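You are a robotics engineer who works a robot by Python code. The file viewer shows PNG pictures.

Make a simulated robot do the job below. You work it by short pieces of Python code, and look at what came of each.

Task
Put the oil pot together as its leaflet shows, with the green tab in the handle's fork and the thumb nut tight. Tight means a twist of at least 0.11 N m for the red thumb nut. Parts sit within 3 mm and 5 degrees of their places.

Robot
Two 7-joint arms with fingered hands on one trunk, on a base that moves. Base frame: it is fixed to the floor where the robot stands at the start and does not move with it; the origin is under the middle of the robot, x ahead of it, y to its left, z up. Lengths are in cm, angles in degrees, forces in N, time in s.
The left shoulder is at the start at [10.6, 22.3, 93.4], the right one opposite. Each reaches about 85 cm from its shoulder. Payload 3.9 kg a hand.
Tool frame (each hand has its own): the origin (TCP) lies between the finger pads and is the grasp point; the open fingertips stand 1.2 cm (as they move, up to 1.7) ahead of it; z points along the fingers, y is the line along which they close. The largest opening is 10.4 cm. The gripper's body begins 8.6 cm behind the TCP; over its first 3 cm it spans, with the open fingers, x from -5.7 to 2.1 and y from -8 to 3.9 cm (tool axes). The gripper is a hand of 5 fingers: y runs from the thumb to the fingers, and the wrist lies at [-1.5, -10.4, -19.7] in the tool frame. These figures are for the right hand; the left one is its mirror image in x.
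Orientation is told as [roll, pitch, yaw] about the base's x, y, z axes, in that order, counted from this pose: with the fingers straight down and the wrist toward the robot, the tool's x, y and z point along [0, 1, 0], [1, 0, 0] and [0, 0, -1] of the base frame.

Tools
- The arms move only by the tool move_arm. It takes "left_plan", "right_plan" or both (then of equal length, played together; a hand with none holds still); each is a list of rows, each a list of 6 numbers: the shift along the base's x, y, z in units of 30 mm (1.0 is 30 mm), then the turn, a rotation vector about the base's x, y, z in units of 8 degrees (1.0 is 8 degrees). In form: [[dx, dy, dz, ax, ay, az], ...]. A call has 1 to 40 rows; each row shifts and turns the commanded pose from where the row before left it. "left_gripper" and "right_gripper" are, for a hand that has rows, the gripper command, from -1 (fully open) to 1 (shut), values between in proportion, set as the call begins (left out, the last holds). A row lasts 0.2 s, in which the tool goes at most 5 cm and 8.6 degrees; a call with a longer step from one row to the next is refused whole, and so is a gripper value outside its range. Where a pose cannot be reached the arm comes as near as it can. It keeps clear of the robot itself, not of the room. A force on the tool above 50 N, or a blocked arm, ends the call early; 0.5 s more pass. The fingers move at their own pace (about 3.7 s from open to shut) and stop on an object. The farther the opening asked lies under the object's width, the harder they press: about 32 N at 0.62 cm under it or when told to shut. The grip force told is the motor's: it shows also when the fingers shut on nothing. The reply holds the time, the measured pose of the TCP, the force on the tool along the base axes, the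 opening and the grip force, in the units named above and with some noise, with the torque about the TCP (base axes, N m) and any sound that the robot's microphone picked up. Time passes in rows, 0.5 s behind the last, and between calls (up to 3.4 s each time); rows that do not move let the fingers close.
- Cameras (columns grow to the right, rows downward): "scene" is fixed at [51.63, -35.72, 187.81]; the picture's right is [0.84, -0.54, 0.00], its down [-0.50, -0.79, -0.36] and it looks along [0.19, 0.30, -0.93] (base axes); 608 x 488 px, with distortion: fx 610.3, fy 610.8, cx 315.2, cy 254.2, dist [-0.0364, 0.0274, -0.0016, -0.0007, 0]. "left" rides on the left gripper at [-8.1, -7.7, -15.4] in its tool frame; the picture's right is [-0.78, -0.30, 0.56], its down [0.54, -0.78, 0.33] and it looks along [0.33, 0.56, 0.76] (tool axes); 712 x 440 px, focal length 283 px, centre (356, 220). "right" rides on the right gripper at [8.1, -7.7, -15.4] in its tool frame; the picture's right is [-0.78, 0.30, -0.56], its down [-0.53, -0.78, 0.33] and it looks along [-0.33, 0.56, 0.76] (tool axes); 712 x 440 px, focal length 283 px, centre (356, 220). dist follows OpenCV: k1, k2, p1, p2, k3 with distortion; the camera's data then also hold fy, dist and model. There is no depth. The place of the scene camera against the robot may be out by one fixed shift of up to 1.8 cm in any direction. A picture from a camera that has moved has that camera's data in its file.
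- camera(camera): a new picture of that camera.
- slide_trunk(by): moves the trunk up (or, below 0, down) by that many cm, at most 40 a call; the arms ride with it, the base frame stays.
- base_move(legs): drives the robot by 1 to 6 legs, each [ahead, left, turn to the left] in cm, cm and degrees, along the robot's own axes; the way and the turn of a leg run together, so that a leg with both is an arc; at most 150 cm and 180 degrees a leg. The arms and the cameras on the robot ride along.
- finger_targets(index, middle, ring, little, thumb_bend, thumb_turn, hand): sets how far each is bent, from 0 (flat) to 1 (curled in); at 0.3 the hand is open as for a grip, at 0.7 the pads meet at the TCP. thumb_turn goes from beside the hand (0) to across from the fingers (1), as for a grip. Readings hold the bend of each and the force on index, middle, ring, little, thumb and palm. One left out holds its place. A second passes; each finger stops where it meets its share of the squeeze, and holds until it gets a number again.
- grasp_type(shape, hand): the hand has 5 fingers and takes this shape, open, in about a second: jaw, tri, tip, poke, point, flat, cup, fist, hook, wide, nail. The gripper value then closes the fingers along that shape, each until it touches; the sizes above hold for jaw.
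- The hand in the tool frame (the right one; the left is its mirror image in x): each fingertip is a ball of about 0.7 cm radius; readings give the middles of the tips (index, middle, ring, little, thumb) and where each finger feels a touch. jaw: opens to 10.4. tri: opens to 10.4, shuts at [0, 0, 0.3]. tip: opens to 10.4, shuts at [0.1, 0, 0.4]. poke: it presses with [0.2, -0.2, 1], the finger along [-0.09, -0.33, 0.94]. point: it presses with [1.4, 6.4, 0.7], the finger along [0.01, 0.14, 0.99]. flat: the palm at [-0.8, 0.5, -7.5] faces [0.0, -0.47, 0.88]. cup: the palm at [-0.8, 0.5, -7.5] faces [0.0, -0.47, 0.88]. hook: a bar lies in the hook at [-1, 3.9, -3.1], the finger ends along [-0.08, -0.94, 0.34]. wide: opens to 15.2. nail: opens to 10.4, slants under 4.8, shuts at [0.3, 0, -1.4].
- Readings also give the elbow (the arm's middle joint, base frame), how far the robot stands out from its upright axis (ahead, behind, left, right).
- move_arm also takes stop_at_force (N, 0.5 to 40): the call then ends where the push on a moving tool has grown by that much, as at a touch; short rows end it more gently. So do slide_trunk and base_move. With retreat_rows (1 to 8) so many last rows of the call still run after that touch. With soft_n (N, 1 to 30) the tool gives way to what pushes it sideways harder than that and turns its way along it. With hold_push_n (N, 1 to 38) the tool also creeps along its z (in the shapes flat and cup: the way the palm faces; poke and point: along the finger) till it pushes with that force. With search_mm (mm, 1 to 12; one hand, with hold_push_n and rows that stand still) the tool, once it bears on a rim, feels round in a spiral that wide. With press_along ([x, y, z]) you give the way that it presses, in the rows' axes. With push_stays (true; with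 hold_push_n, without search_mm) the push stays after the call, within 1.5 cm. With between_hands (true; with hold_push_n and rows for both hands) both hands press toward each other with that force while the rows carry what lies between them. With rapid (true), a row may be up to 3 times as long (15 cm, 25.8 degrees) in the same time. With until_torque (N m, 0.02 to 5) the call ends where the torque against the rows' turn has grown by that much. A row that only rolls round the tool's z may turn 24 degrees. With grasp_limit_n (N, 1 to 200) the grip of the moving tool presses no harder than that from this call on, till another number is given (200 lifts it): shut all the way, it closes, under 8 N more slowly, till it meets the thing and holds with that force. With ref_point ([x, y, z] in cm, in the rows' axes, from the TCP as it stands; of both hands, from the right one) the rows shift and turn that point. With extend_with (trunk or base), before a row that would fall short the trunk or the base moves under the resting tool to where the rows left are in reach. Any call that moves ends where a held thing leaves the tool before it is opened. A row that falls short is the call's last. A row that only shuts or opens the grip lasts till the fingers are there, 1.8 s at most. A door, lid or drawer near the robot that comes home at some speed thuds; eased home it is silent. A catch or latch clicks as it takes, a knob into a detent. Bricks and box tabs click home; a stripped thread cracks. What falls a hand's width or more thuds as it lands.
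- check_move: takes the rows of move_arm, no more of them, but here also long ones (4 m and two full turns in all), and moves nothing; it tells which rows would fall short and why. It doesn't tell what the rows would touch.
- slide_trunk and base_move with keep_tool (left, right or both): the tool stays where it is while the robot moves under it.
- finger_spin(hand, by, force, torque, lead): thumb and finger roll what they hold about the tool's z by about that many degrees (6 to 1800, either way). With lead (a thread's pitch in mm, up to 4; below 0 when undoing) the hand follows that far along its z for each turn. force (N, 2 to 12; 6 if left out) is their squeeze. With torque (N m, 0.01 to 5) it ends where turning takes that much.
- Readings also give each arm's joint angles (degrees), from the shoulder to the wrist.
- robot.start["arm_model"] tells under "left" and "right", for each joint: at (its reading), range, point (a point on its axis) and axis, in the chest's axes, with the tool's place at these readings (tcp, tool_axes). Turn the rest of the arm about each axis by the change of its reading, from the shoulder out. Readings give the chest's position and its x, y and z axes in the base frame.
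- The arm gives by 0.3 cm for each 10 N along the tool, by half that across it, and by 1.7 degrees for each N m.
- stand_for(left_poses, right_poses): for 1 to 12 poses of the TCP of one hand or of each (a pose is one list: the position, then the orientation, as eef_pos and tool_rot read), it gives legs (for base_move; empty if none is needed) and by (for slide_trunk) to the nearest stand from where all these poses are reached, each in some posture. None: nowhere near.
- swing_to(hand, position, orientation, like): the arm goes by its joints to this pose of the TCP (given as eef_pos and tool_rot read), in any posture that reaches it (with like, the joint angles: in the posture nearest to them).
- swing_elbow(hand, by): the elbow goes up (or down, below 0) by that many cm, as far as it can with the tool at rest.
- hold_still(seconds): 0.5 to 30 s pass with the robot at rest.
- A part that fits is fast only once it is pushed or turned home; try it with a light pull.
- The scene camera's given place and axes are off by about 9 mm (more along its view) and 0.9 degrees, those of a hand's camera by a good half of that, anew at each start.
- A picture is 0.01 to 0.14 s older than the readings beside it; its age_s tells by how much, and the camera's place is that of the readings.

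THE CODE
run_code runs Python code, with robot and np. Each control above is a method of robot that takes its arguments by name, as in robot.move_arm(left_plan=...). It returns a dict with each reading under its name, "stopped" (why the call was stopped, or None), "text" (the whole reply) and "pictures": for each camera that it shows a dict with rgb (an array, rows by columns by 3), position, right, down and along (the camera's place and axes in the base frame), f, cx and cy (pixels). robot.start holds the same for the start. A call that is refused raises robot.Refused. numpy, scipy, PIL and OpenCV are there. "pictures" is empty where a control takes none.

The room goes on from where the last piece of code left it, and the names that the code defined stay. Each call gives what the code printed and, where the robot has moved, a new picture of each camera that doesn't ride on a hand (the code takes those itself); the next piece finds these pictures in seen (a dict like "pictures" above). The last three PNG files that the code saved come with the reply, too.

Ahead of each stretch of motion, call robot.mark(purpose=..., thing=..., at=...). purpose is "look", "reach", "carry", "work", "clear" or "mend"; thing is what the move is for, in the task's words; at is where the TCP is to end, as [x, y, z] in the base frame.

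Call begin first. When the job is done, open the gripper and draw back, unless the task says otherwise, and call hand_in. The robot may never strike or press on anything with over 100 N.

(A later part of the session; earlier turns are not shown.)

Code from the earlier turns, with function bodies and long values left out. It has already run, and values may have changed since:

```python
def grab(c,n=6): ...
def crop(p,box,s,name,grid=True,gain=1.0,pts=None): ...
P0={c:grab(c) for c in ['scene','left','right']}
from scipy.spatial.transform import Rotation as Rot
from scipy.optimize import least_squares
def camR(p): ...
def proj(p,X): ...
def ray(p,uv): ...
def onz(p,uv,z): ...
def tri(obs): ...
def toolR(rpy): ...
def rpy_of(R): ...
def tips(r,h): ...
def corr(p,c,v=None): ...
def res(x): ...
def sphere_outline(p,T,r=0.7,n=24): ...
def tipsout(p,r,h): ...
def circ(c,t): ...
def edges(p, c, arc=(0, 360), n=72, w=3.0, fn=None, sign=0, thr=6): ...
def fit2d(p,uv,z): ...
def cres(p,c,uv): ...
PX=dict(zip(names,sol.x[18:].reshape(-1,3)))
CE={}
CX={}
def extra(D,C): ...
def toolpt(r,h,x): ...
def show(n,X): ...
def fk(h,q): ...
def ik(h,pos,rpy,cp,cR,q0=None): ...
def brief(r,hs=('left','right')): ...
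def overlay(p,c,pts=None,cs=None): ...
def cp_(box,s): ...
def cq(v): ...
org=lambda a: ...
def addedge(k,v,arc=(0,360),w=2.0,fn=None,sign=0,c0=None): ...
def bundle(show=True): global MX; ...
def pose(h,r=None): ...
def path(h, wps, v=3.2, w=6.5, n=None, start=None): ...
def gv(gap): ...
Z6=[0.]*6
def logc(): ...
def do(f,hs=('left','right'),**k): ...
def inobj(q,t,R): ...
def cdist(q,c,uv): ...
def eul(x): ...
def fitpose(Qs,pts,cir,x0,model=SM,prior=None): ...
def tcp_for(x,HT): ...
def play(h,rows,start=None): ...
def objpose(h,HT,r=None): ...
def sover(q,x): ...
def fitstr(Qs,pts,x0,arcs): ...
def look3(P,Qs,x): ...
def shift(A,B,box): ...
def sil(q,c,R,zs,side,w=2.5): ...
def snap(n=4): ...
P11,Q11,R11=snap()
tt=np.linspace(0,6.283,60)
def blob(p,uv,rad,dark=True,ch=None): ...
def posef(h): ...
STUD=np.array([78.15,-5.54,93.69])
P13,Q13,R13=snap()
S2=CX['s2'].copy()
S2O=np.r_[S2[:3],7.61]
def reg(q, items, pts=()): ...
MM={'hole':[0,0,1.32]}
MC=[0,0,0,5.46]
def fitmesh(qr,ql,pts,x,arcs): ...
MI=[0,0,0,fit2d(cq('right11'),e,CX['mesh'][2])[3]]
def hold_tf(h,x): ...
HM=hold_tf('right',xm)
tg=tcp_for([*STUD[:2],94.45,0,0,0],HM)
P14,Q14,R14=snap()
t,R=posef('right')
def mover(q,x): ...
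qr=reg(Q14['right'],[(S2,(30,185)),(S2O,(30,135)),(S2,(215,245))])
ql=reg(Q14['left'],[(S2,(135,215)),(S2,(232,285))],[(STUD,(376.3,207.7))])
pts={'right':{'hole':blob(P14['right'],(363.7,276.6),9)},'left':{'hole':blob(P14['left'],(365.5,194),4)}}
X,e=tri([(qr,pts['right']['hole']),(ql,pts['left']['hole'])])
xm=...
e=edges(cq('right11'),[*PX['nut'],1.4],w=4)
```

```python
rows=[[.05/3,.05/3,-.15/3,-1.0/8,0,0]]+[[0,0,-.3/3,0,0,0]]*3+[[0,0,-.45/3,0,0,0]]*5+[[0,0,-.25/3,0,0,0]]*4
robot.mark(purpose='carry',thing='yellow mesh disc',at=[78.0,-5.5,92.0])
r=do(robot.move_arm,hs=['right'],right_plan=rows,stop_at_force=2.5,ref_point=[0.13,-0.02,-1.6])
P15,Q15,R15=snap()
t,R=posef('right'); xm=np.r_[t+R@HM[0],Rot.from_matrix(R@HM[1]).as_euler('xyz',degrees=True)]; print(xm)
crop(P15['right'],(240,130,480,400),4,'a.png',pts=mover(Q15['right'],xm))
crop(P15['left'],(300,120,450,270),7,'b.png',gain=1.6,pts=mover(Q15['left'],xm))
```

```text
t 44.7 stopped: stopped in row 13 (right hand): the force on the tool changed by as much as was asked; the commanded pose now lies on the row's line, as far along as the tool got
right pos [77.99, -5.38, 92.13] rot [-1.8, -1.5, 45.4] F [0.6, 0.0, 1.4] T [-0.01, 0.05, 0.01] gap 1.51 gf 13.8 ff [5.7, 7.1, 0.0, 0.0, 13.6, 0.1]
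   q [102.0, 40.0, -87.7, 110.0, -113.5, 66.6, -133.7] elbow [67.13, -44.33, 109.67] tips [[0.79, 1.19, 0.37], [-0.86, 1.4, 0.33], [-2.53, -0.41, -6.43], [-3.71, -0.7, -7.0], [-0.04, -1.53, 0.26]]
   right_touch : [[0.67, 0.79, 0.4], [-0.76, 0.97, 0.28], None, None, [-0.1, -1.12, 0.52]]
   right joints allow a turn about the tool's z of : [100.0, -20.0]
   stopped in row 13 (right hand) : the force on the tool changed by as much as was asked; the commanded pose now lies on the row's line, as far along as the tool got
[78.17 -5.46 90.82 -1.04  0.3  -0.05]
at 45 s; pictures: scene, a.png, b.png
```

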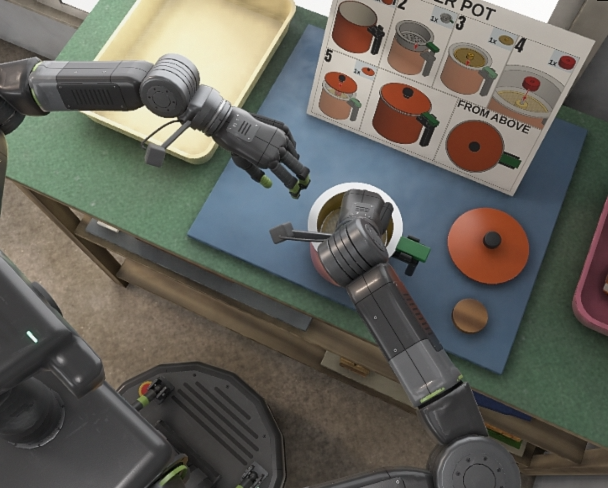

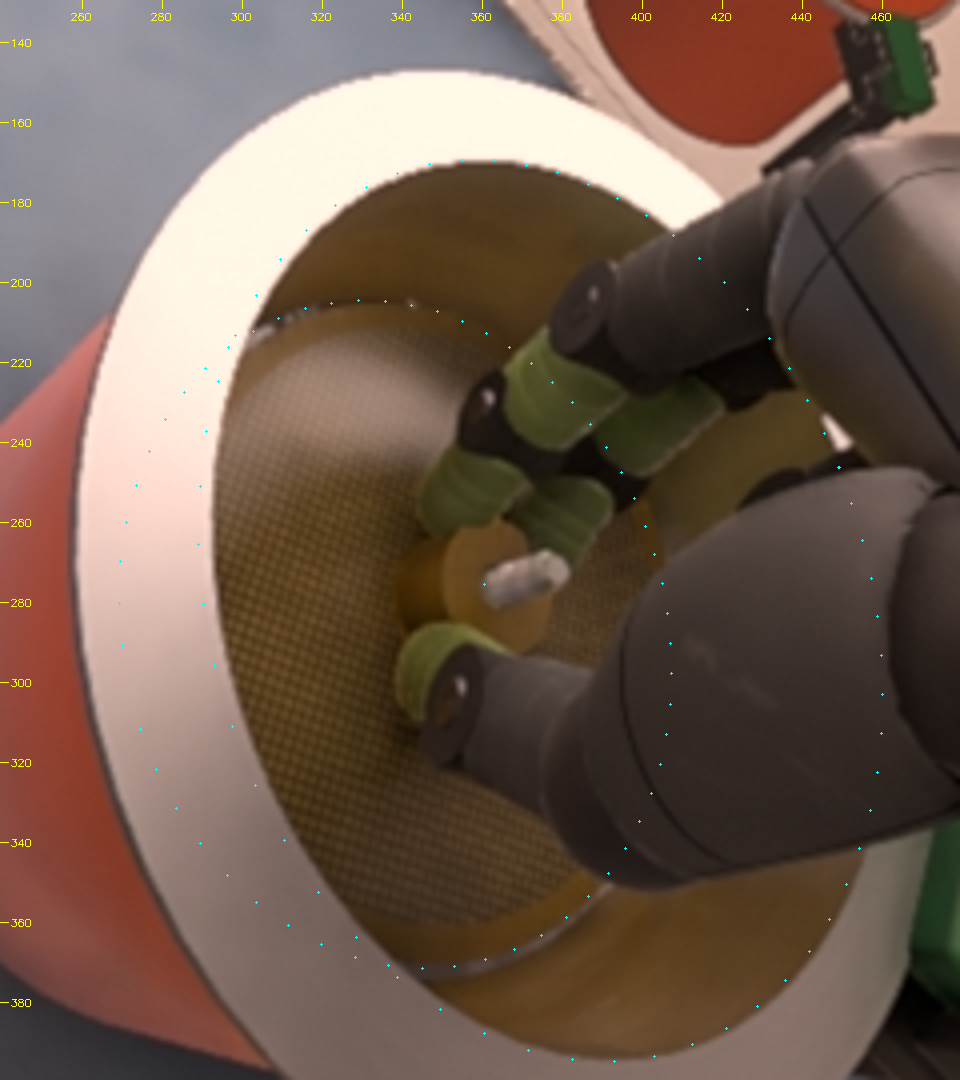

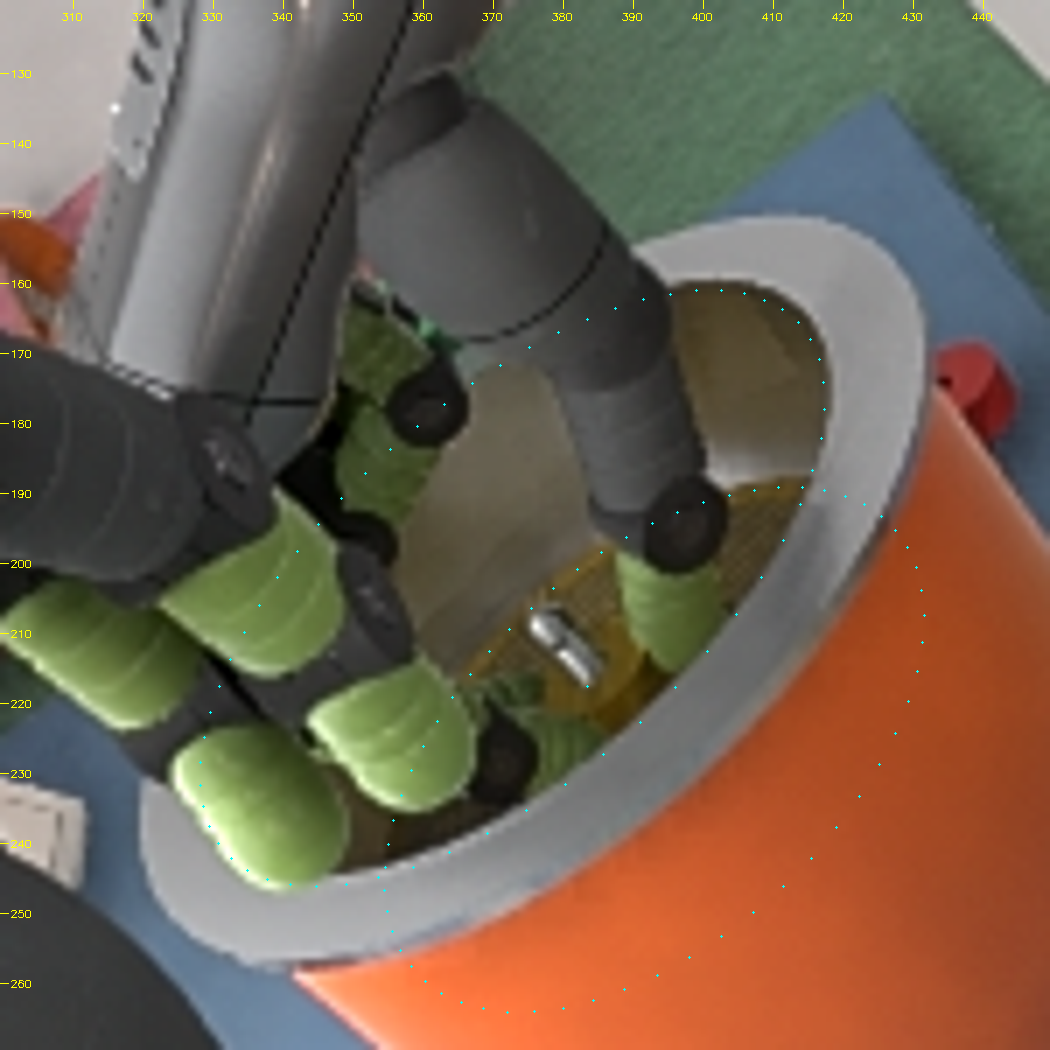

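```python
def strc(P,arcs=((50,80),(95,165),(185,205))):
    q=corr(P['scene'],'scene'); q0=corr(P11['scene'],'scene'); A=[];B=[]
    for ar in arcs:
        for an in np.arange(ar[0],ar[1],3.):
            e=edges(q,S2O,arc=(an,an+1),n=1,w=3.5,fn=lambda a:a[...,1]); e0=edges(q0,S2O,arc=(an,an+1),n=1,w=3.5,fn=lambda a:a[...,1])
            if len(e) and len(e0):
                nrm=np.array([np.cos(np.radians(an)),np.sin(np.radians(an))]); A.append(nrm); B.append((onz(q,e,95)-onz(q0,e0,95))[:2]@nrm)
    A=np.array(A);B=np.array(B); s=least_squares(lambda d:A@d-B,[0,0],loss='soft_l1',f_scale=.02); return s.x, S2[:2]+s.x-CX['pot_in'][:2], s.fun.std().round(3)
print('before',strc(P15),shift(P11['scene'],P15['scene'],(419,243,435,258)))
robot.mark(purpose='work',thing='yellow mesh disc and strainer',at=[77.7,-5.4,92.1])
r=do(robot.move_arm,hs=['right'],right_plan=[[-.13/3,0,.02/3,0,0,0],[-.14/3,0,0,0,0,0]])
P16,Q16,R16=snap()
print('after',strc(P16),shift(P11['scene'],P16['scene'],(419,243,435,258)),shift(P11['scene'],P16['scene'],(404,266,420,280)))
print(shift(P15['left'],P16['left'],(400,148,436,175)),shift(P15['left'],P16['left'],(430,200,490,310)))
```

```text
before (array([ 0.01, -0.  ]), array([ 0.22, -0.04]), np.float64(0.13)) (array([ 0.11, -0.24]), 0.831)
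t 45.3 stopped: None
right pos [77.83, -5.41, 92.11] rot [-1.9, -1.5, 45.4] F [0.8, -0.6, 0.3] T [-0.01, 0.07, 0.01] gap 1.52 gf 14.6 ff [5.5, 7.5, 0.1, 0.0, 13.4, 0.0]
   q [102.0, 40.1, -87.7, 110.6, -113.7, 66.9, -133.1] elbow [67.32, -43.64, 109.63] tips [[0.81, 1.15, 0.29], [-0.86, 1.4, 0.33], [-2.53, -0.41, -6.43], [-3.71, -0.7, -7.0], [-0.04, -1.53, 0.26]]
   right_touch : [[0.63, 0.78, 0.31], [-0.75, 1.05, 0.3], None, None, [-0.1, -1.07, 0.39]]
   right joints allow a turn about the tool's z of : [100.0, -20.0]
after (array([-0.09, -0.02]), array([ 0.12, -0.05]), np.float64(0.11)) (array([-0.51,  0.21]), 0.852) (array([-0.04,  0.08]), 0.998)
(array([ 0.98, -0.06]), 0.992) (array([-0.  ,  0.24]), 0.996)
at 45 s; pictures: scene
```

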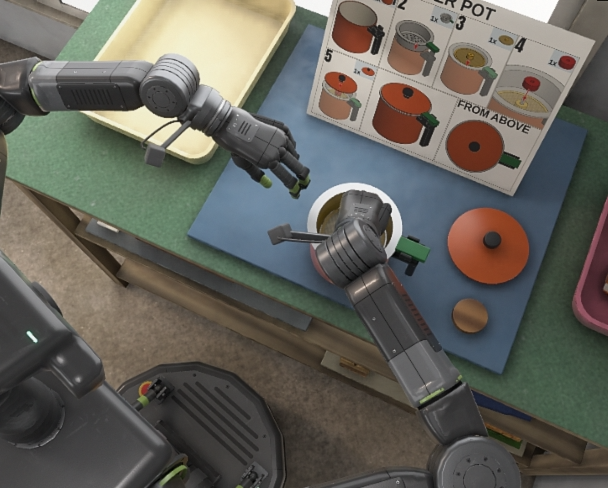

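```python
t,R=posef('right')
robot.mark(purpose='clear',thing='yellow mesh disc',at=[78,-7.5,101])
rows=[Z6]*2+path('right',[(t+[0,0,5.5],None),([78,-7.5,101],[0,0,38])],v=2.5,start=(t,R))
r=do(robot.move_arm,hs=['right'],right_plan=rows,right_gripper=gv(4.0))
P17,Q17,R17=snap(); print(strc(P17))
a=cp_((415,135),12); b=cp_((540,0),12)
for v,uv in(('left6',[a(684,808),a(640,880),a(530,928)]),('left0',[b(520,662),b(620,632),b(455,640)])):
    print(v,least_squares(lambda z:cdist(cq(v),[79.71,-20.3,z[0],1.39],np.array(uv)),[83.4]).x)
crop(P17['right'],(150,120,450,400),4,'a.png',gain=1.3)
crop(P0['right'],(300,88,335,122),24,'b.png',gain=1.3,pts=np.vstack([proj(cq('right0'),circ([79.71,-20.3,z,1.39],tt)) for z in(84.79,83.25)]))
```

```text
t 48.5 stopped: None
right pos [78.04, -7.43, 100.92] rot [0.1, -0.1, 37.9] F [0.3, 0.2, 0.0] T [-0.01, 0.02, -0.02] gap 4.17 gf 0.2 ff [0.1, 0.1, 0.0, 0.0, 0.0, 0.0]
   q [110.7, 40.4, -82.2, 107.4, -103.1, 77.2, -131.4] elbow [66.51, -44.32, 113.48] tips [[0.97, 2.71, 0.38], [-0.84, 2.67, 0.25], [-2.49, -0.7, -5.5], [-3.62, -0.77, -6.25], [0.1, -2.82, 0.25]]
   right joints allow a turn about the tool's z of : [160.0, -30.0]
(array([-0.13, -0.04]), array([ 0.08, -0.07]), np.float64(0.096))
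left6 [83.63]
left0 [83.62]
at 48 s; pictures: scene, a.png, b.png
```

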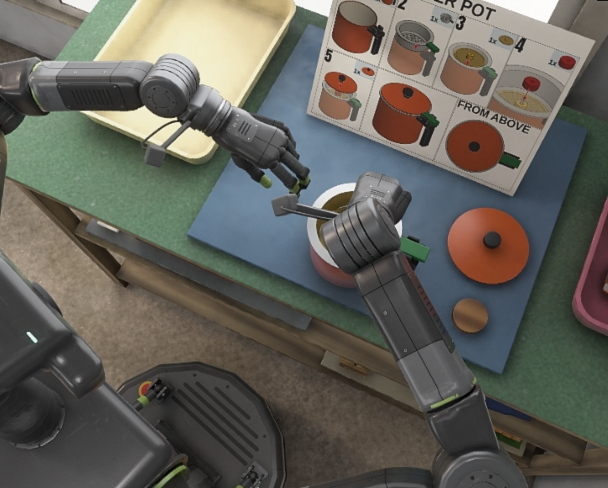

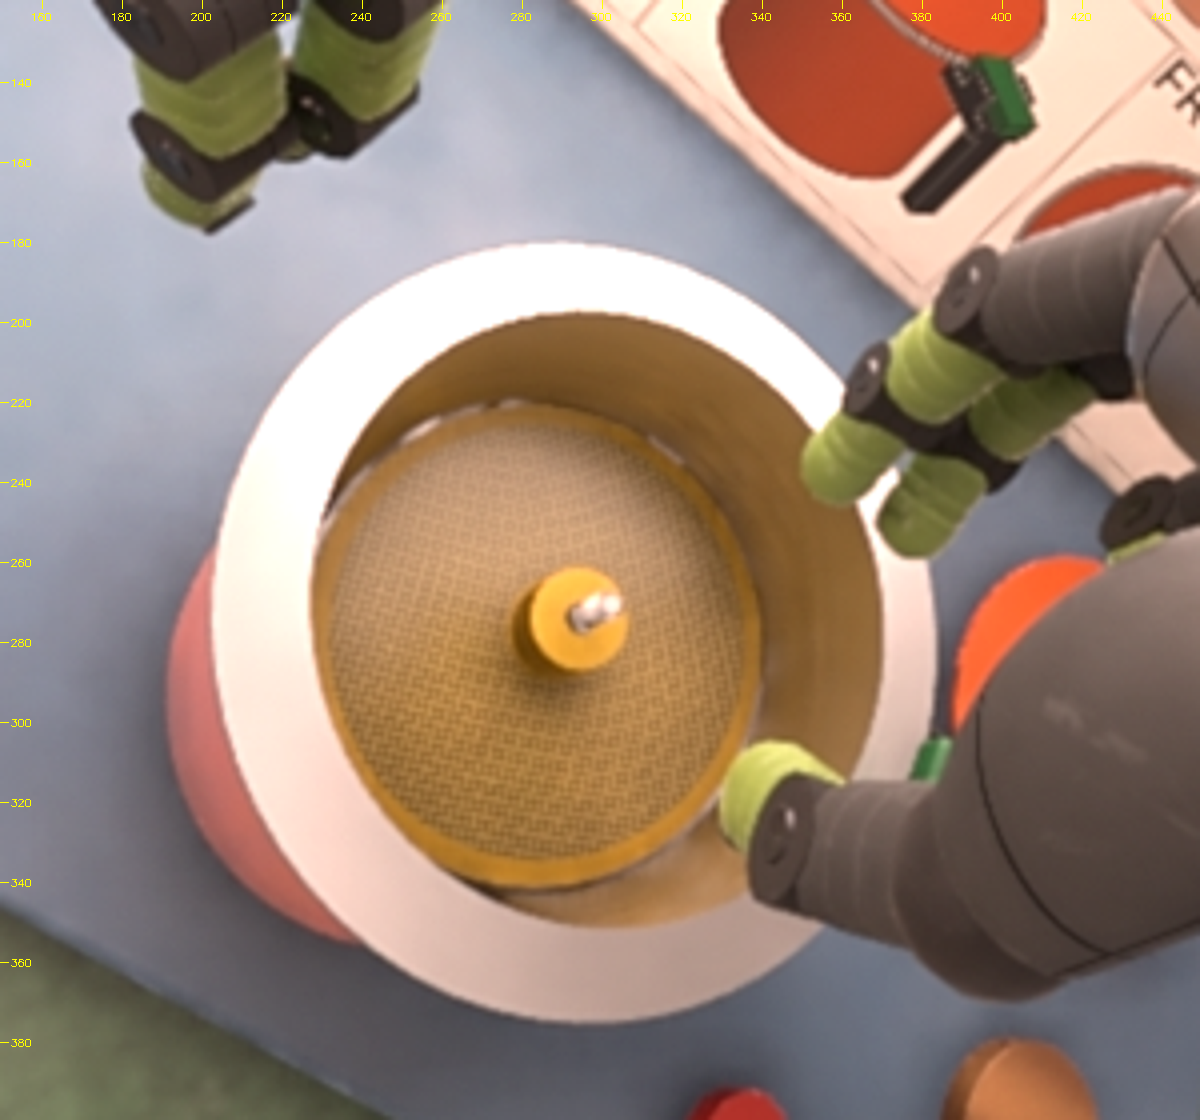

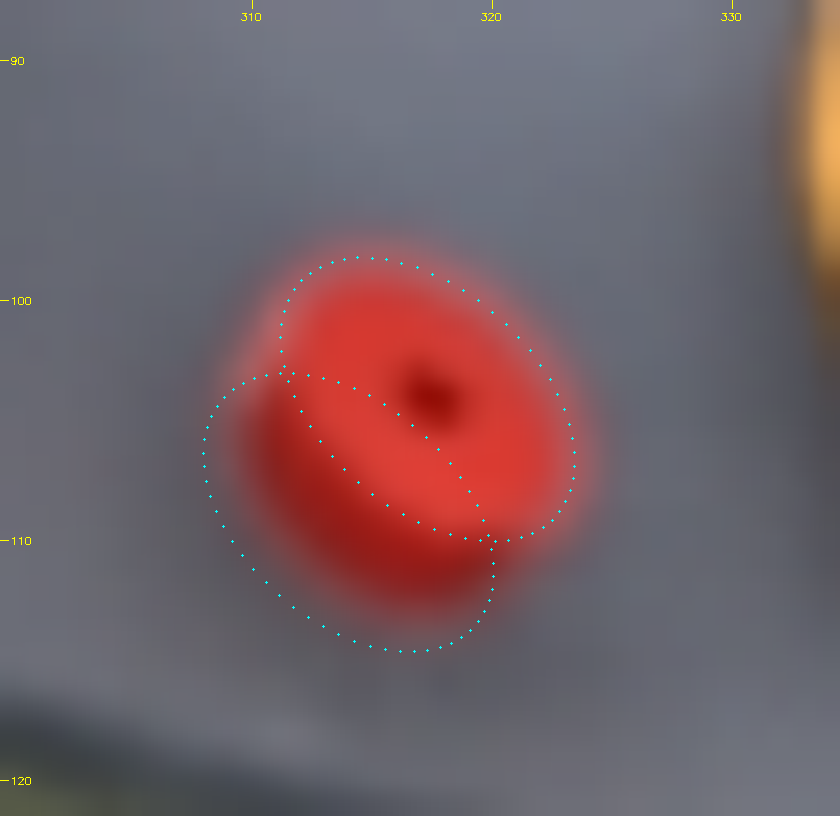

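```python
q=cq('right11'); e=edges(q,[79.71,-20.3,84.79,1.39],n=180,w=3); X=onz(q,e,84.79)[:,:2]-[79.71,-20.3]
an=np.arctan2(X[:,1],X[:,0]); rad=np.hypot(*X.T)
for n in(8,10,12,14,16): z=((rad-rad.mean())*np.exp(1j*n*an)).mean(); print(n,round(abs(z),4),'vertex at',round(np.degrees(np.angle(z))/n,1))
robot.mark(purpose='reach',thing='red thumb nut',at=[79.7,-20.3,84.65])
r=do(robot.grasp_type,hs=['right'],shape='tip',hand='right')
```

```text
8 0.0024 vertex at 21.3
10 0.0006 vertex at 13.1
12 0.0075 vertex at 1.6
14 0.0013 vertex at -12.7
16 0.0013 vertex at 0.1
t 49.4 stopped: None
right pos [78.04, -7.41, 100.93] rot [0.1, -0.1, 37.9] F [0.5, -0.2, -0.7] T [-0.01, -0.01, -0.01] gap 9.98 gf 0.0 ff [0.1, 0.0, 0.1, 0.1, 0.0, 0.0]
   q [110.7, 40.4, -82.2, 107.3, -103.0, 77.2, -131.5] elbow [66.51, -44.32, 113.48] tips [[0.07, 5.36, 0.44], [-0.98, -0.44, -4.28], [-2.49, -0.7, -5.5], [-3.62, -0.77, -6.25], [0.08, -5.86, 0.26]]
at 49 s; pictures: scene
```

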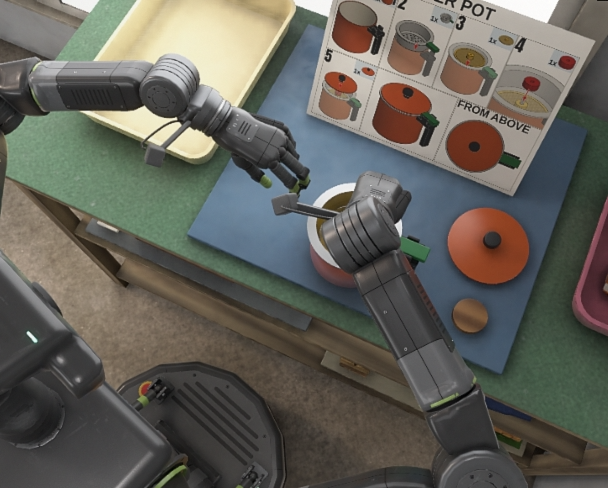

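```python
NUT=np.array([79.71,-20.3,84.68]); NY=-13.4
NT=NUT-toolR([0,0,NY])@[0.08,0,0]
rows=path('right',[([78.9,-17.5,100.6],[0,0,2]),(NT+[-.2,-.6,12],[0,0,NY]),(NT+[0,0,3.5],None)],v=2.6,start=posef('right'))
for t,R in play('right',rows): print(t,rpy_of(R)[2].round(),end=' ')
ck=robot.check_move(right_plan=rows)['text']; print(ck)
if ck.startswith('every row'):
    r=do(robot.move_arm,hs=['right'],right_plan=rows,right_gripper=gv(4.6))
    P18,Q18,R18=snap()
    crop(P18['right'],(0,0,712,440),2,'a.png')
    crop(P18['right'],(270,200,420,350),6,'b.png',pts=np.vstack([proj(Q18['right'],circ([79.71,-20.3,84.79,1.39],tt)),tipsout(Q18['right'],R18,'right')]))
```

```text
[ 78.07  -8.07 100.93] 36.0 [ 78.13  -9.35 100.92] 32.0 [ 78.25 -11.2  100.89] 26.0 [ 78.38 -12.97 100.83] 19.0 [ 78.54 -14.66 100.75] 13.0 [ 78.71 -16.28 100.65] 7.0 [ 78.9  -17.82 100.48] 1.0 [ 79.1  -19.25  99.59] -5.0 [ 79.34 -20.6   97.92] -12.0 [ 79.5  -20.98  95.52] -13.0 [ 79.59 -20.92  93.05] -13.0 [ 79.63 -20.73  90.57] -13.0 [ 79.65 -20.52  88.94] -13.0 [ 79.65 -20.39  88.12] -13.0 every row is in reach
right fingertips at the last pose, as now bent (base frame): [[84.8, -21.6, 87.8], [79.0, -21.3, 92.6], [78.3, -22.7, 93.7], [77.9, -23.9, 94.4], [73.8, -19.0, 88.0]]
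t 52.7 stopped: None
right pos [79.57, -20.52, 88.06] rot [0.1, 0.2, -13.1] F [-0.8, -0.3, 1.2] T [-0.01, -0.01, 0.04] gap 4.51 gf 0.2 ff [0.0, 0.0, 0.0, 0.0, 0.0, 0.0]
   q [102.6, 51.0, -95.0, 119.8, -124.5, 93.1, -81.3] elbow [64.51, -49.67, 109.36] tips [[0.0, 2.94, 0.37], [-0.92, -0.48, -4.66], [-2.49, -0.7, -5.5], [-3.63, -0.72, -6.23], [-0.05, -3.11, 0.34]]
   right joints allow a turn about the tool's z of : [280.0, -70.0]
at 53 s; pictures: scene, a.png, b.png
```

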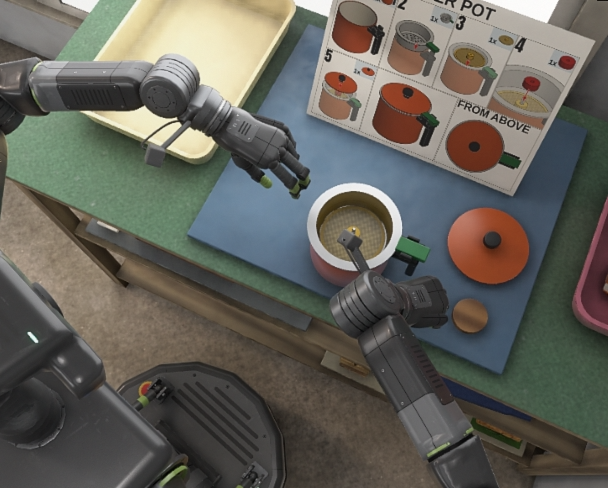

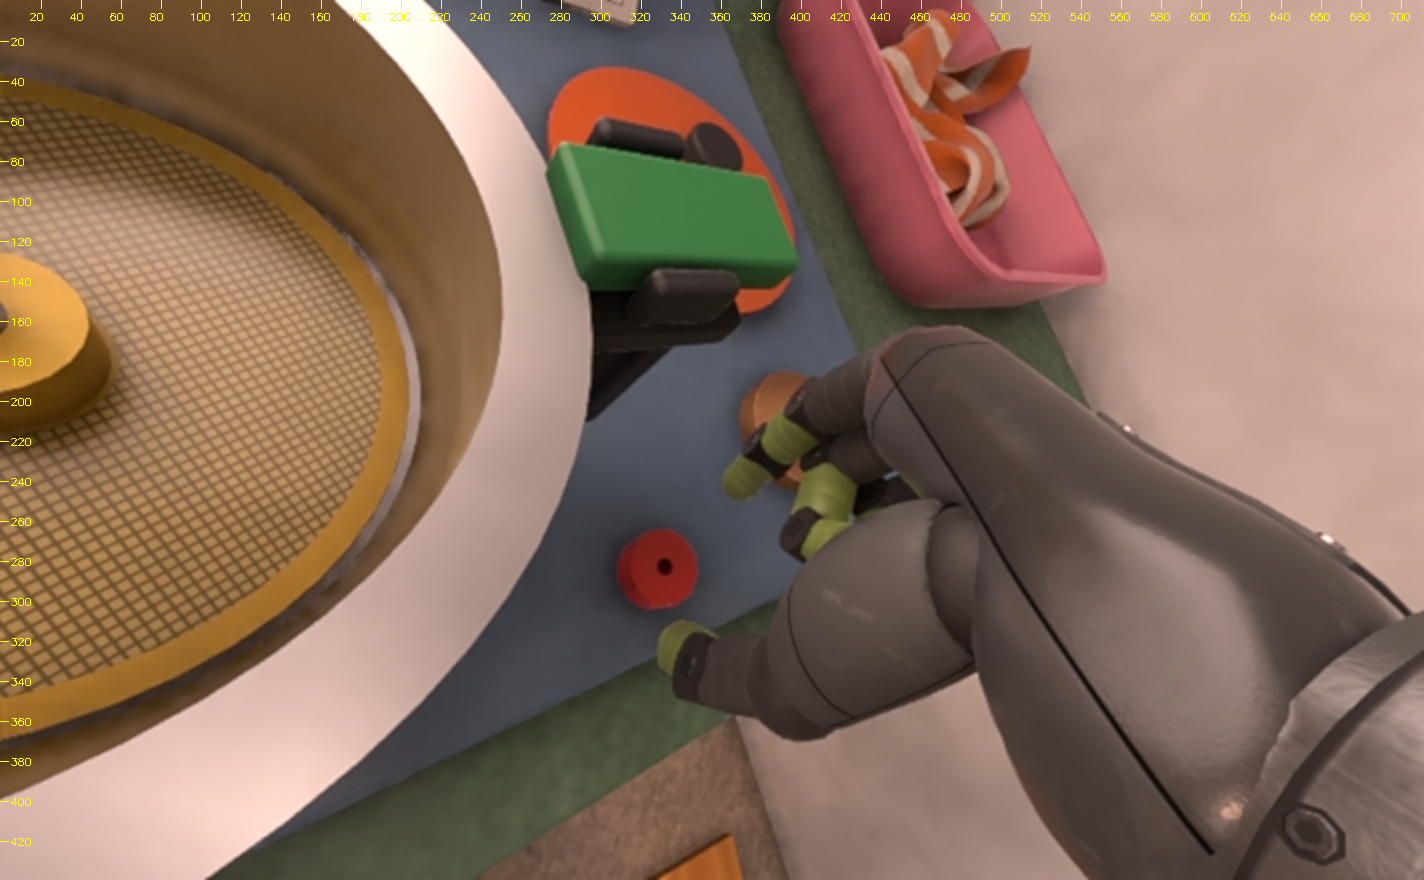

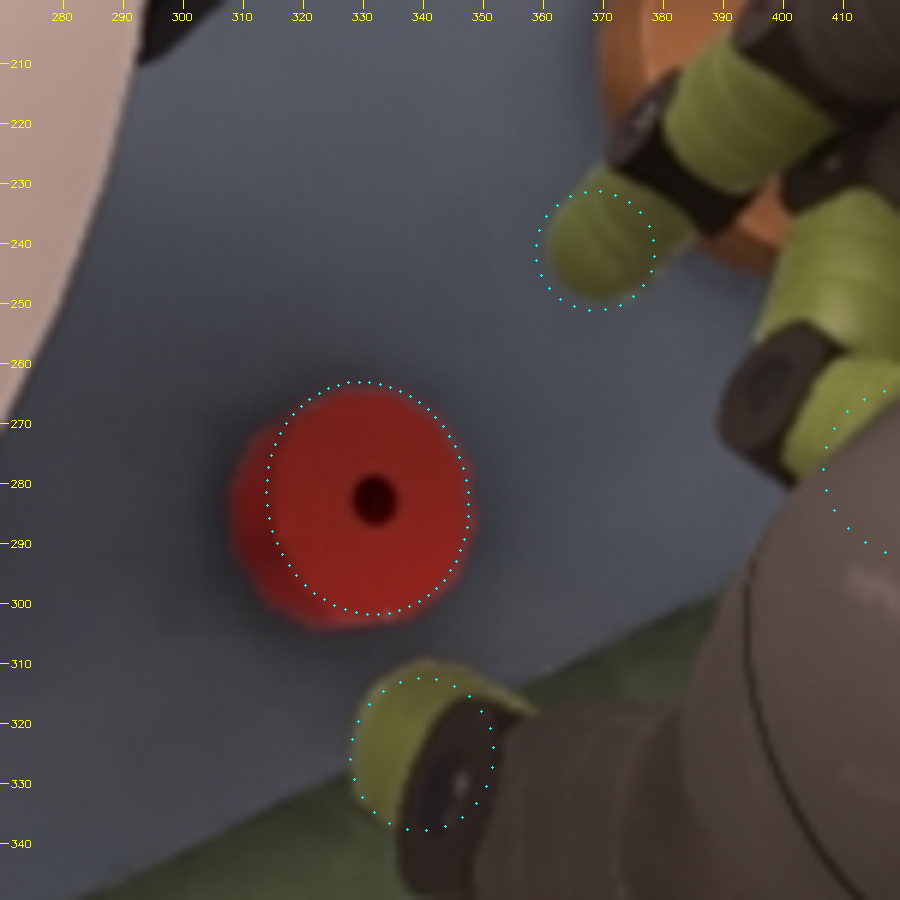

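```python
print(onz(Q18['right'],blob(P18['right'],(332,282.6),7,ch=0),84.79),posef('right')[0])
NT=np.array([79.72,-20.35,84.6])
robot.mark(purpose='reach',thing='red thumb nut',at=NT.tolist())
r=do(robot.move_arm,hs=['right'],right_plan=path('right',[(NT,[0,0,NY])],v=1.6,start=posef('right')))
r=do(robot.move_arm,hs=['right'],right_plan=[Z6],right_gripper=1,grasp_limit_n=10)
P19,Q19,R19=snap()
crop(P19['right'],(300,210,430,340),7,'b.png',gain=1.6,pts=np.vstack([proj(Q19['right'],circ([79.71,-20.3,84.79,1.39],tt)),tipsout(Q19['right'],R19,'right')]))
```

```text
[ 79.67 -20.36  84.79] [ 79.59 -20.52  88.09]
t 54.2 stopped: None
right pos [79.75, -20.25, 84.62] rot [-0.1, -0.3, -13.5] F [-0.3, 0.8, 0.4] T [-0.04, 0.04, 0.02] gap 4.51 gf 0.0 ff [0.1, 0.0, 0.0, 0.1, 0.0, 0.0]
   q [98.8, 50.0, -97.2, 119.1, -129.3, 91.3, -78.5] elbow [64.91, -48.79, 107.6] tips [[0.0, 2.94, 0.37], [-0.92, -0.48, -4.66], [-2.49, -0.7, -5.5], [-3.63, -0.72, -6.23], [-0.05, -3.11, 0.34]]
   right joints allow a turn about the tool's z of : [280.0, -70.0]
t 56.0 stopped: None
right pos [79.78, -20.35, 84.77] rot [-0.1, -0.3, -13.5] F [-0.1, -0.1, 0.9] T [-0.02, 0.01, 0.01] gap 2.15 gf 10.2 ff [8.5, 0.1, 0.0, 0.1, 8.9, 0.1]
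   q [98.8, 50.0, -97.3, 119.1, -129.4, 91.2, -78.5] elbow [64.91, -48.79, 107.6] tips [[0.1, 1.71, 0.43], [-0.86, -0.38, -5.3], [-2.52, -0.68, -6.08], [-3.68, -0.8, -6.71], [-0.15, -1.97, 0.28]]
   left_mean force : [0.08, 0.24, -0.09]
   right_mean force : [-0.03, 0.2, 0.14]
   right_touch : [[0.2, 1.26, 0.35], None, None, None, [-0.16, -1.5, 0.34]]
   right joints allow a turn about the tool's z of : [280.0, -70.0]
at 56 s; pictures: scene, b.png
```

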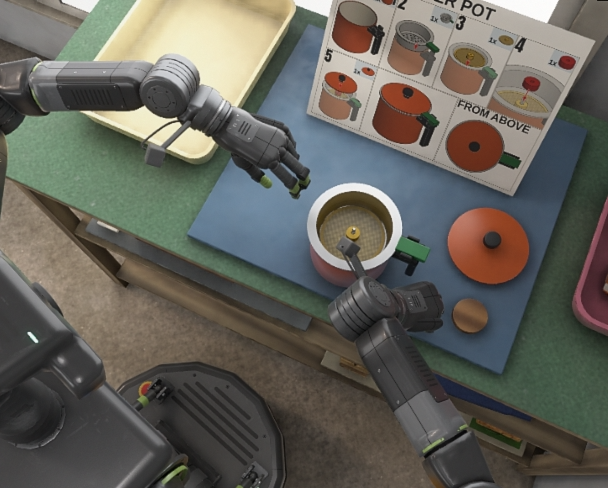

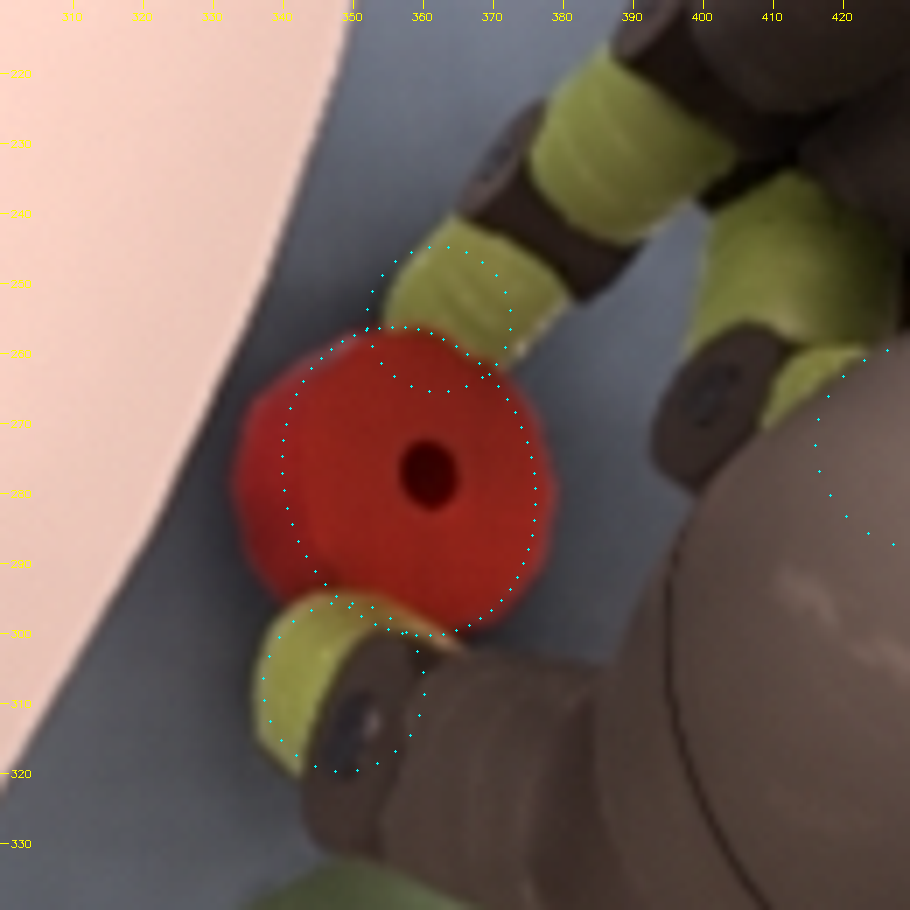

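```python
print(strc(P19,((0,215),(275,285))), onz(Q19['scene'],blob(P19['scene'],(353.5,228.3),3,False),93.69))
STUD=np.array([78.03,-5.58,93.69])
rows=path('right',[(NT+[-.1,-.4,9],None),(NT+[-.4,.3,14.2],[0,0,-7]),([78.5,-12,99.8],[0,0,25]),([78.1,-5.5,96.2],[0,0,52])],v=2.6,start=posef('right'))
for t,R in play('right',rows): print(t,rpy_of(R)[2].round(),end=' ')
ck=robot.check_move(right_plan=rows)['text']; print(ck)
if ck.startswith('every row'):
    robot.mark(purpose='carry',thing='red thumb nut',at=[78.1,-5.5,94.8])
    r=do(robot.move_arm,hs=['right'],right_plan=rows)
    P20,Q20,R20=snap()
    crop(P20['right'],(240,160,440,380),5,'a.png',gain=1.4,pts=np.vstack([proj(Q20['right'],circ([*STUD[:2],S2[2],S2[3]],tt)),proj(Q20['right'],STUD)]))
    crop(P20['left'],(335,160,415,240),13,'b.png',gain=2,pts=proj(Q20['left'],STUD))
```

```text
(array([-0.13, -0.05]), array([ 0.08, -0.08]), np.float64(0.028)) [78.03 -5.56 93.69]
[ 79.78 -20.45  85.61] -14.0 [ 79.76 -20.61  87.28] -14.0 [ 79.71 -20.72  89.81] -14.0 [ 79.63 -20.75  92.34] -14.0 [ 79.54 -20.71  94.86] -13.0 [ 79.42 -20.45  97.37] -10.0 [ 79.22 -19.72  98.99] -5.0 [ 79.02 -18.3   99.36] 2.0 [ 78.85 -16.63  99.58] 8.0 [ 78.7  -14.9   99.71] 14.0 [ 78.56 -13.18  99.79] 20.0 [ 78.44 -11.58  99.79] 27.0 [ 78.33 -10.04  99.39] 33.0 [78.23 -8.51 98.58] 39.0 [78.14 -7.   97.48] 46.0 [78.09 -6.   96.64] 50.0 [78.07 -5.5  96.21] 52.0 every row is in reach
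right fingertips at the last pose, as now bent (base frame): [[79.0, -4.1, 95.7], [78.4, -6.3, 101.4], [79.5, -7.6, 102.2], [80.4, -8.2, 102.8], [76.8, -7.1, 95.8]]
t 59.8 stopped: None
right pos [78.01, -5.6, 96.12] rot [-0.2, 0.1, 52.0] F [-0.1, 0.5, -0.2] T [-0.03, 0.02, 0.01] gap 2.17 gf 9.8 ff [8.9, 0.0, 0.1, 0.1, 9.3, 0.1]
   q [105.1, 40.0, -84.0, 105.5, -101.7, 67.5, -145.9] elbow [67.11, -44.26, 111.39] tips [[0.1, 1.71, 0.43], [-0.91, -0.31, -5.94], [-2.53, -0.54, -6.54], [-3.73, -0.62, -6.89], [-0.02, -1.98, 0.36]]
   right_touch : [[0.21, 1.25, 0.35], None, None, None, [-0.06, -1.46, 0.3]]
   right joints allow a turn about the tool's z of : [180.0, -10.0]
at 60 s; pictures: scene, a.png, b.png
```

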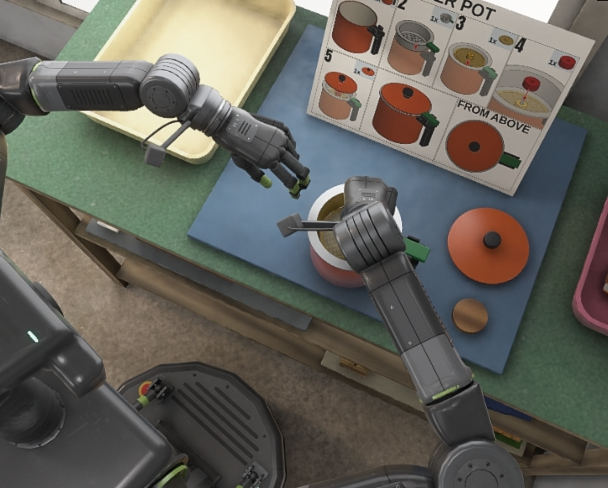

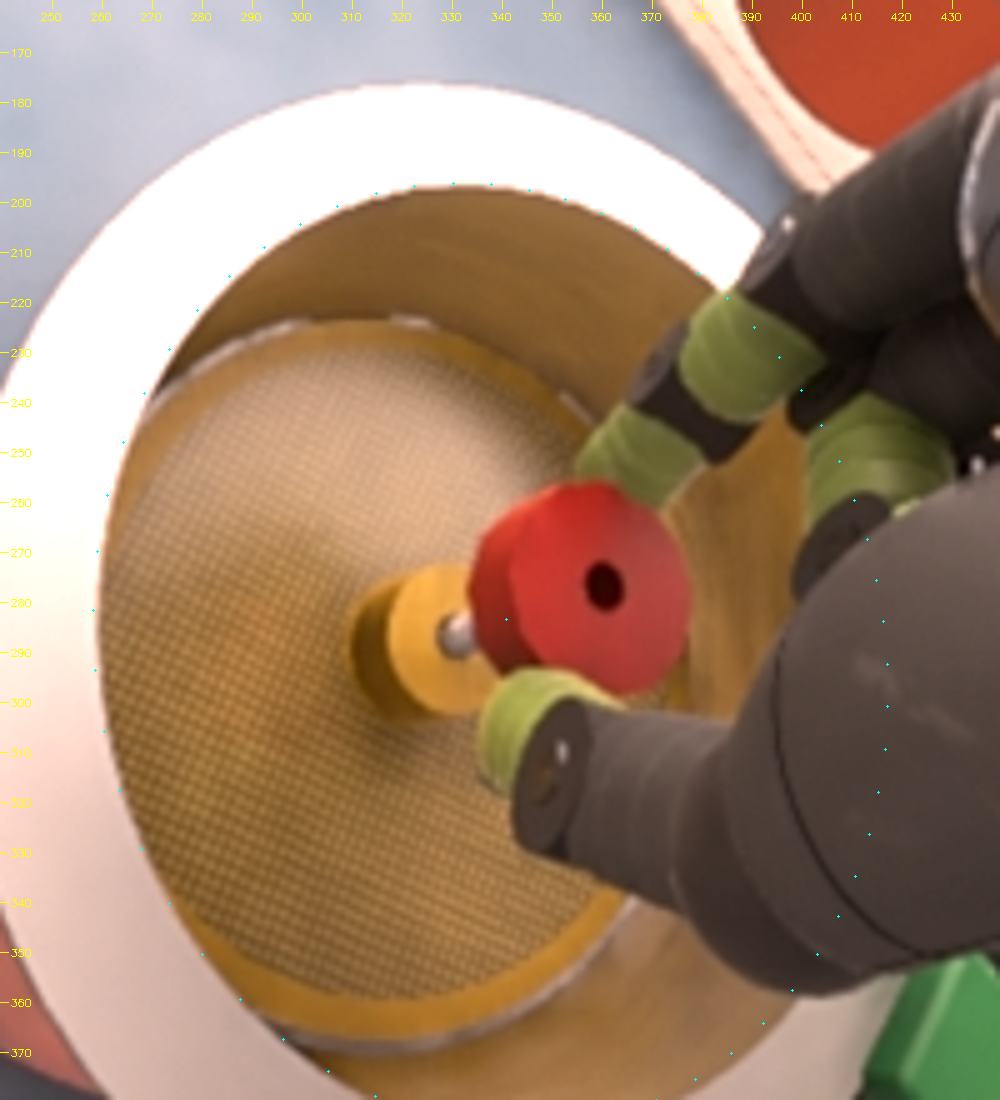

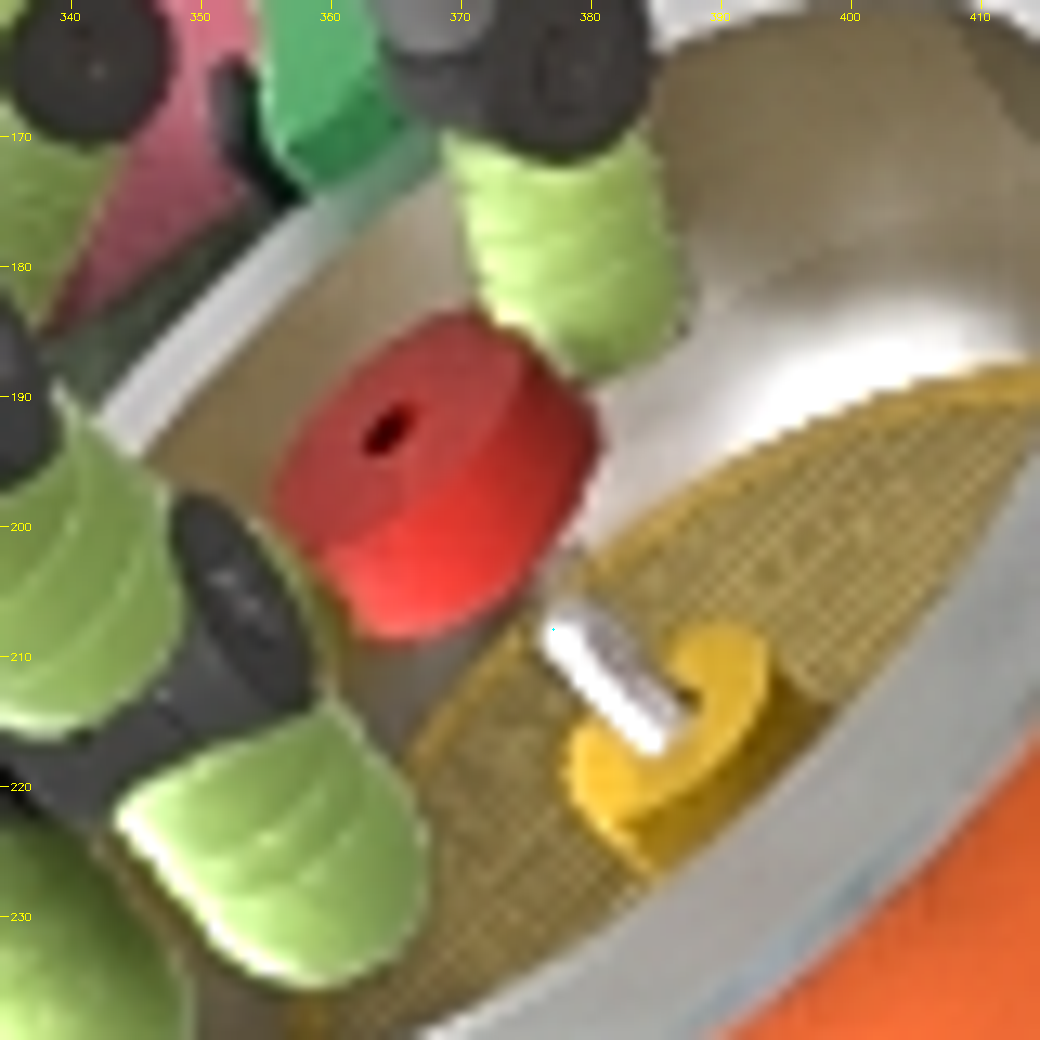

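```python
hr=blob(P20['right'],(360.7,276.7),8,ch=0); hl=blob(P20['left'],(364.5,192.6),4,ch=0)
N,e=tri([(Q20['right'],hr),(Q20['left'],hl)]); print('nut hole',N,e)
H,e=tri([(Q20['right'],(331.0,287.0)),(Q20['left'],(385.7,214.6))]); print('stud at hub',H,e)
for c,ar in(('right',(70,250)),('left',(60,290))):
    e=edges(Q20[c],[*H,1.1],arc=ar,w=2.5,fn=lambda a:a[...,0],sign=-1); print(c,'hub',fit2d(Q20[c],e,H[2]))
for c,ars in(('right',[(40,180),(215,235)]),('left',[(140,215),(232,285)])):
    e=np.vstack([edges(Q20[c],[*STUD[:2],95.0,6.11],arc=ar,w=3) for ar in ars]); print(c,'rim',fit2d(Q20[c],e,95.0))
print('stud top by left',onz(Q20['left'],(377.3,207.4),93.69))
crop(P20['right'],(305,250,385,320),13,'a.png',gain=1.4,pts=np.array([hr,(331,287)]))
```

```text
nut hole [77.93 -5.56 96.26] [array([-0.4,  0.3]), array([-0.3,  0. ])]
stud at hub [77.92 -5.67 92.31] [array([-0.9,  0.7]), array([-0.7,  0.1])]
right hub [77.98 -5.63 92.31  1.11]
left hub [77.8  -5.62 92.31  1.1 ]
right rim [78.12 -5.65 95.    6.16]
left rim [77.96 -5.78 95.    6.09]
stud top by left [78.02 -5.66 93.69]
at 60 s; pictures: a.png
```

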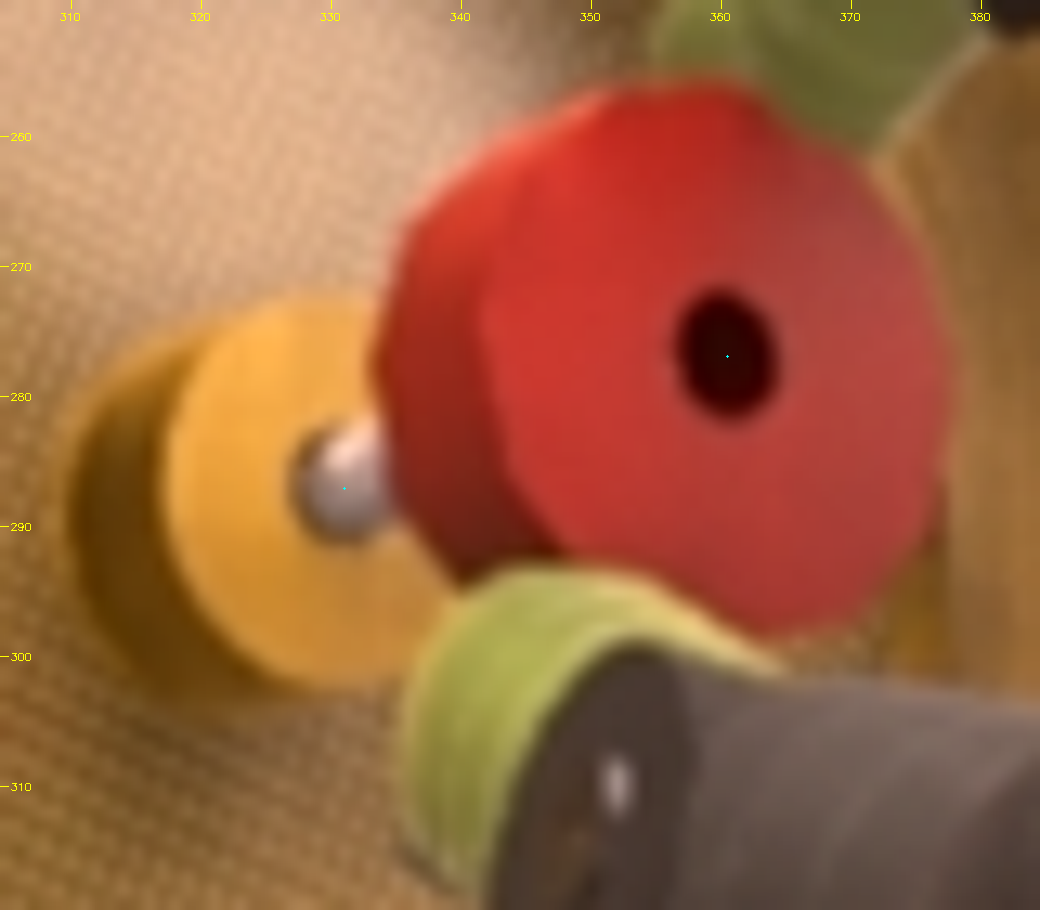

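```python
rows=[[.06/3,-.08/3,-.2/3,0,0,0]]+[[0,0,-.3/3,0,0,0]]*2+[[0,0,-.15/3,0,0,0]]*12
robot.mark(purpose='carry',thing='red thumb nut',at=[78.1,-5.6,94.6])
r=do(robot.move_arm,hs=['right'],right_plan=rows,stop_at_force=2.5)
P21,Q21,R21=snap()
crop(P21['right'],(305,240,405,330),10,'a.png',gain=1.6)
crop(P21['left'],(335,160,415,240),13,'b.png',gain=2,pts=proj(Q21['left'],np.array([[78.02,-5.66,z] for z in np.arange(92.2,96.3,.5)])))
print(posef('right')[0],strc(P21))
```

```text
t 61.8 stopped: stopped in row 7 (right hand): the force on the tool changed by as much as was asked; the commanded pose now lies on the row's line, as far along as the tool got
right pos [78.23, -5.5, 94.95] rot [0.0, 0.2, 51.8] F [-0.5, 0.8, -0.4] T [-0.02, -0.02, 0.0] gap 2.14 gf 10.2 ff [9.2, 0.0, 0.0, 0.1, 9.4, 0.0]
   q [103.8, 40.4, -84.4, 106.0, -103.1, 66.5, -145.5] elbow [66.9, -44.25, 110.36] tips [[0.01, 1.72, 0.48], [-0.91, -0.31, -5.94], [-2.53, -0.54, -6.54], [-3.73, -0.62, -6.89], [-0.02, -1.98, 0.36]]
   right_touch : [[0.14, 1.28, 0.44], None, None, None, [-0.12, -1.45, 0.28]]
   right joints allow a turn about the tool's z of : [340.0, -10.0]
   stopped in row 7 (right hand) : the force on the tool changed by as much as was asked; the commanded pose now lies on the row's line, as far along as the tool got
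[78.15 -5.46 94.98] (array([-0.13, -0.05]), array([ 0.09, -0.08]), np.float64(0.176))
at 62 s; pictures: scene, a.png, b.png
```

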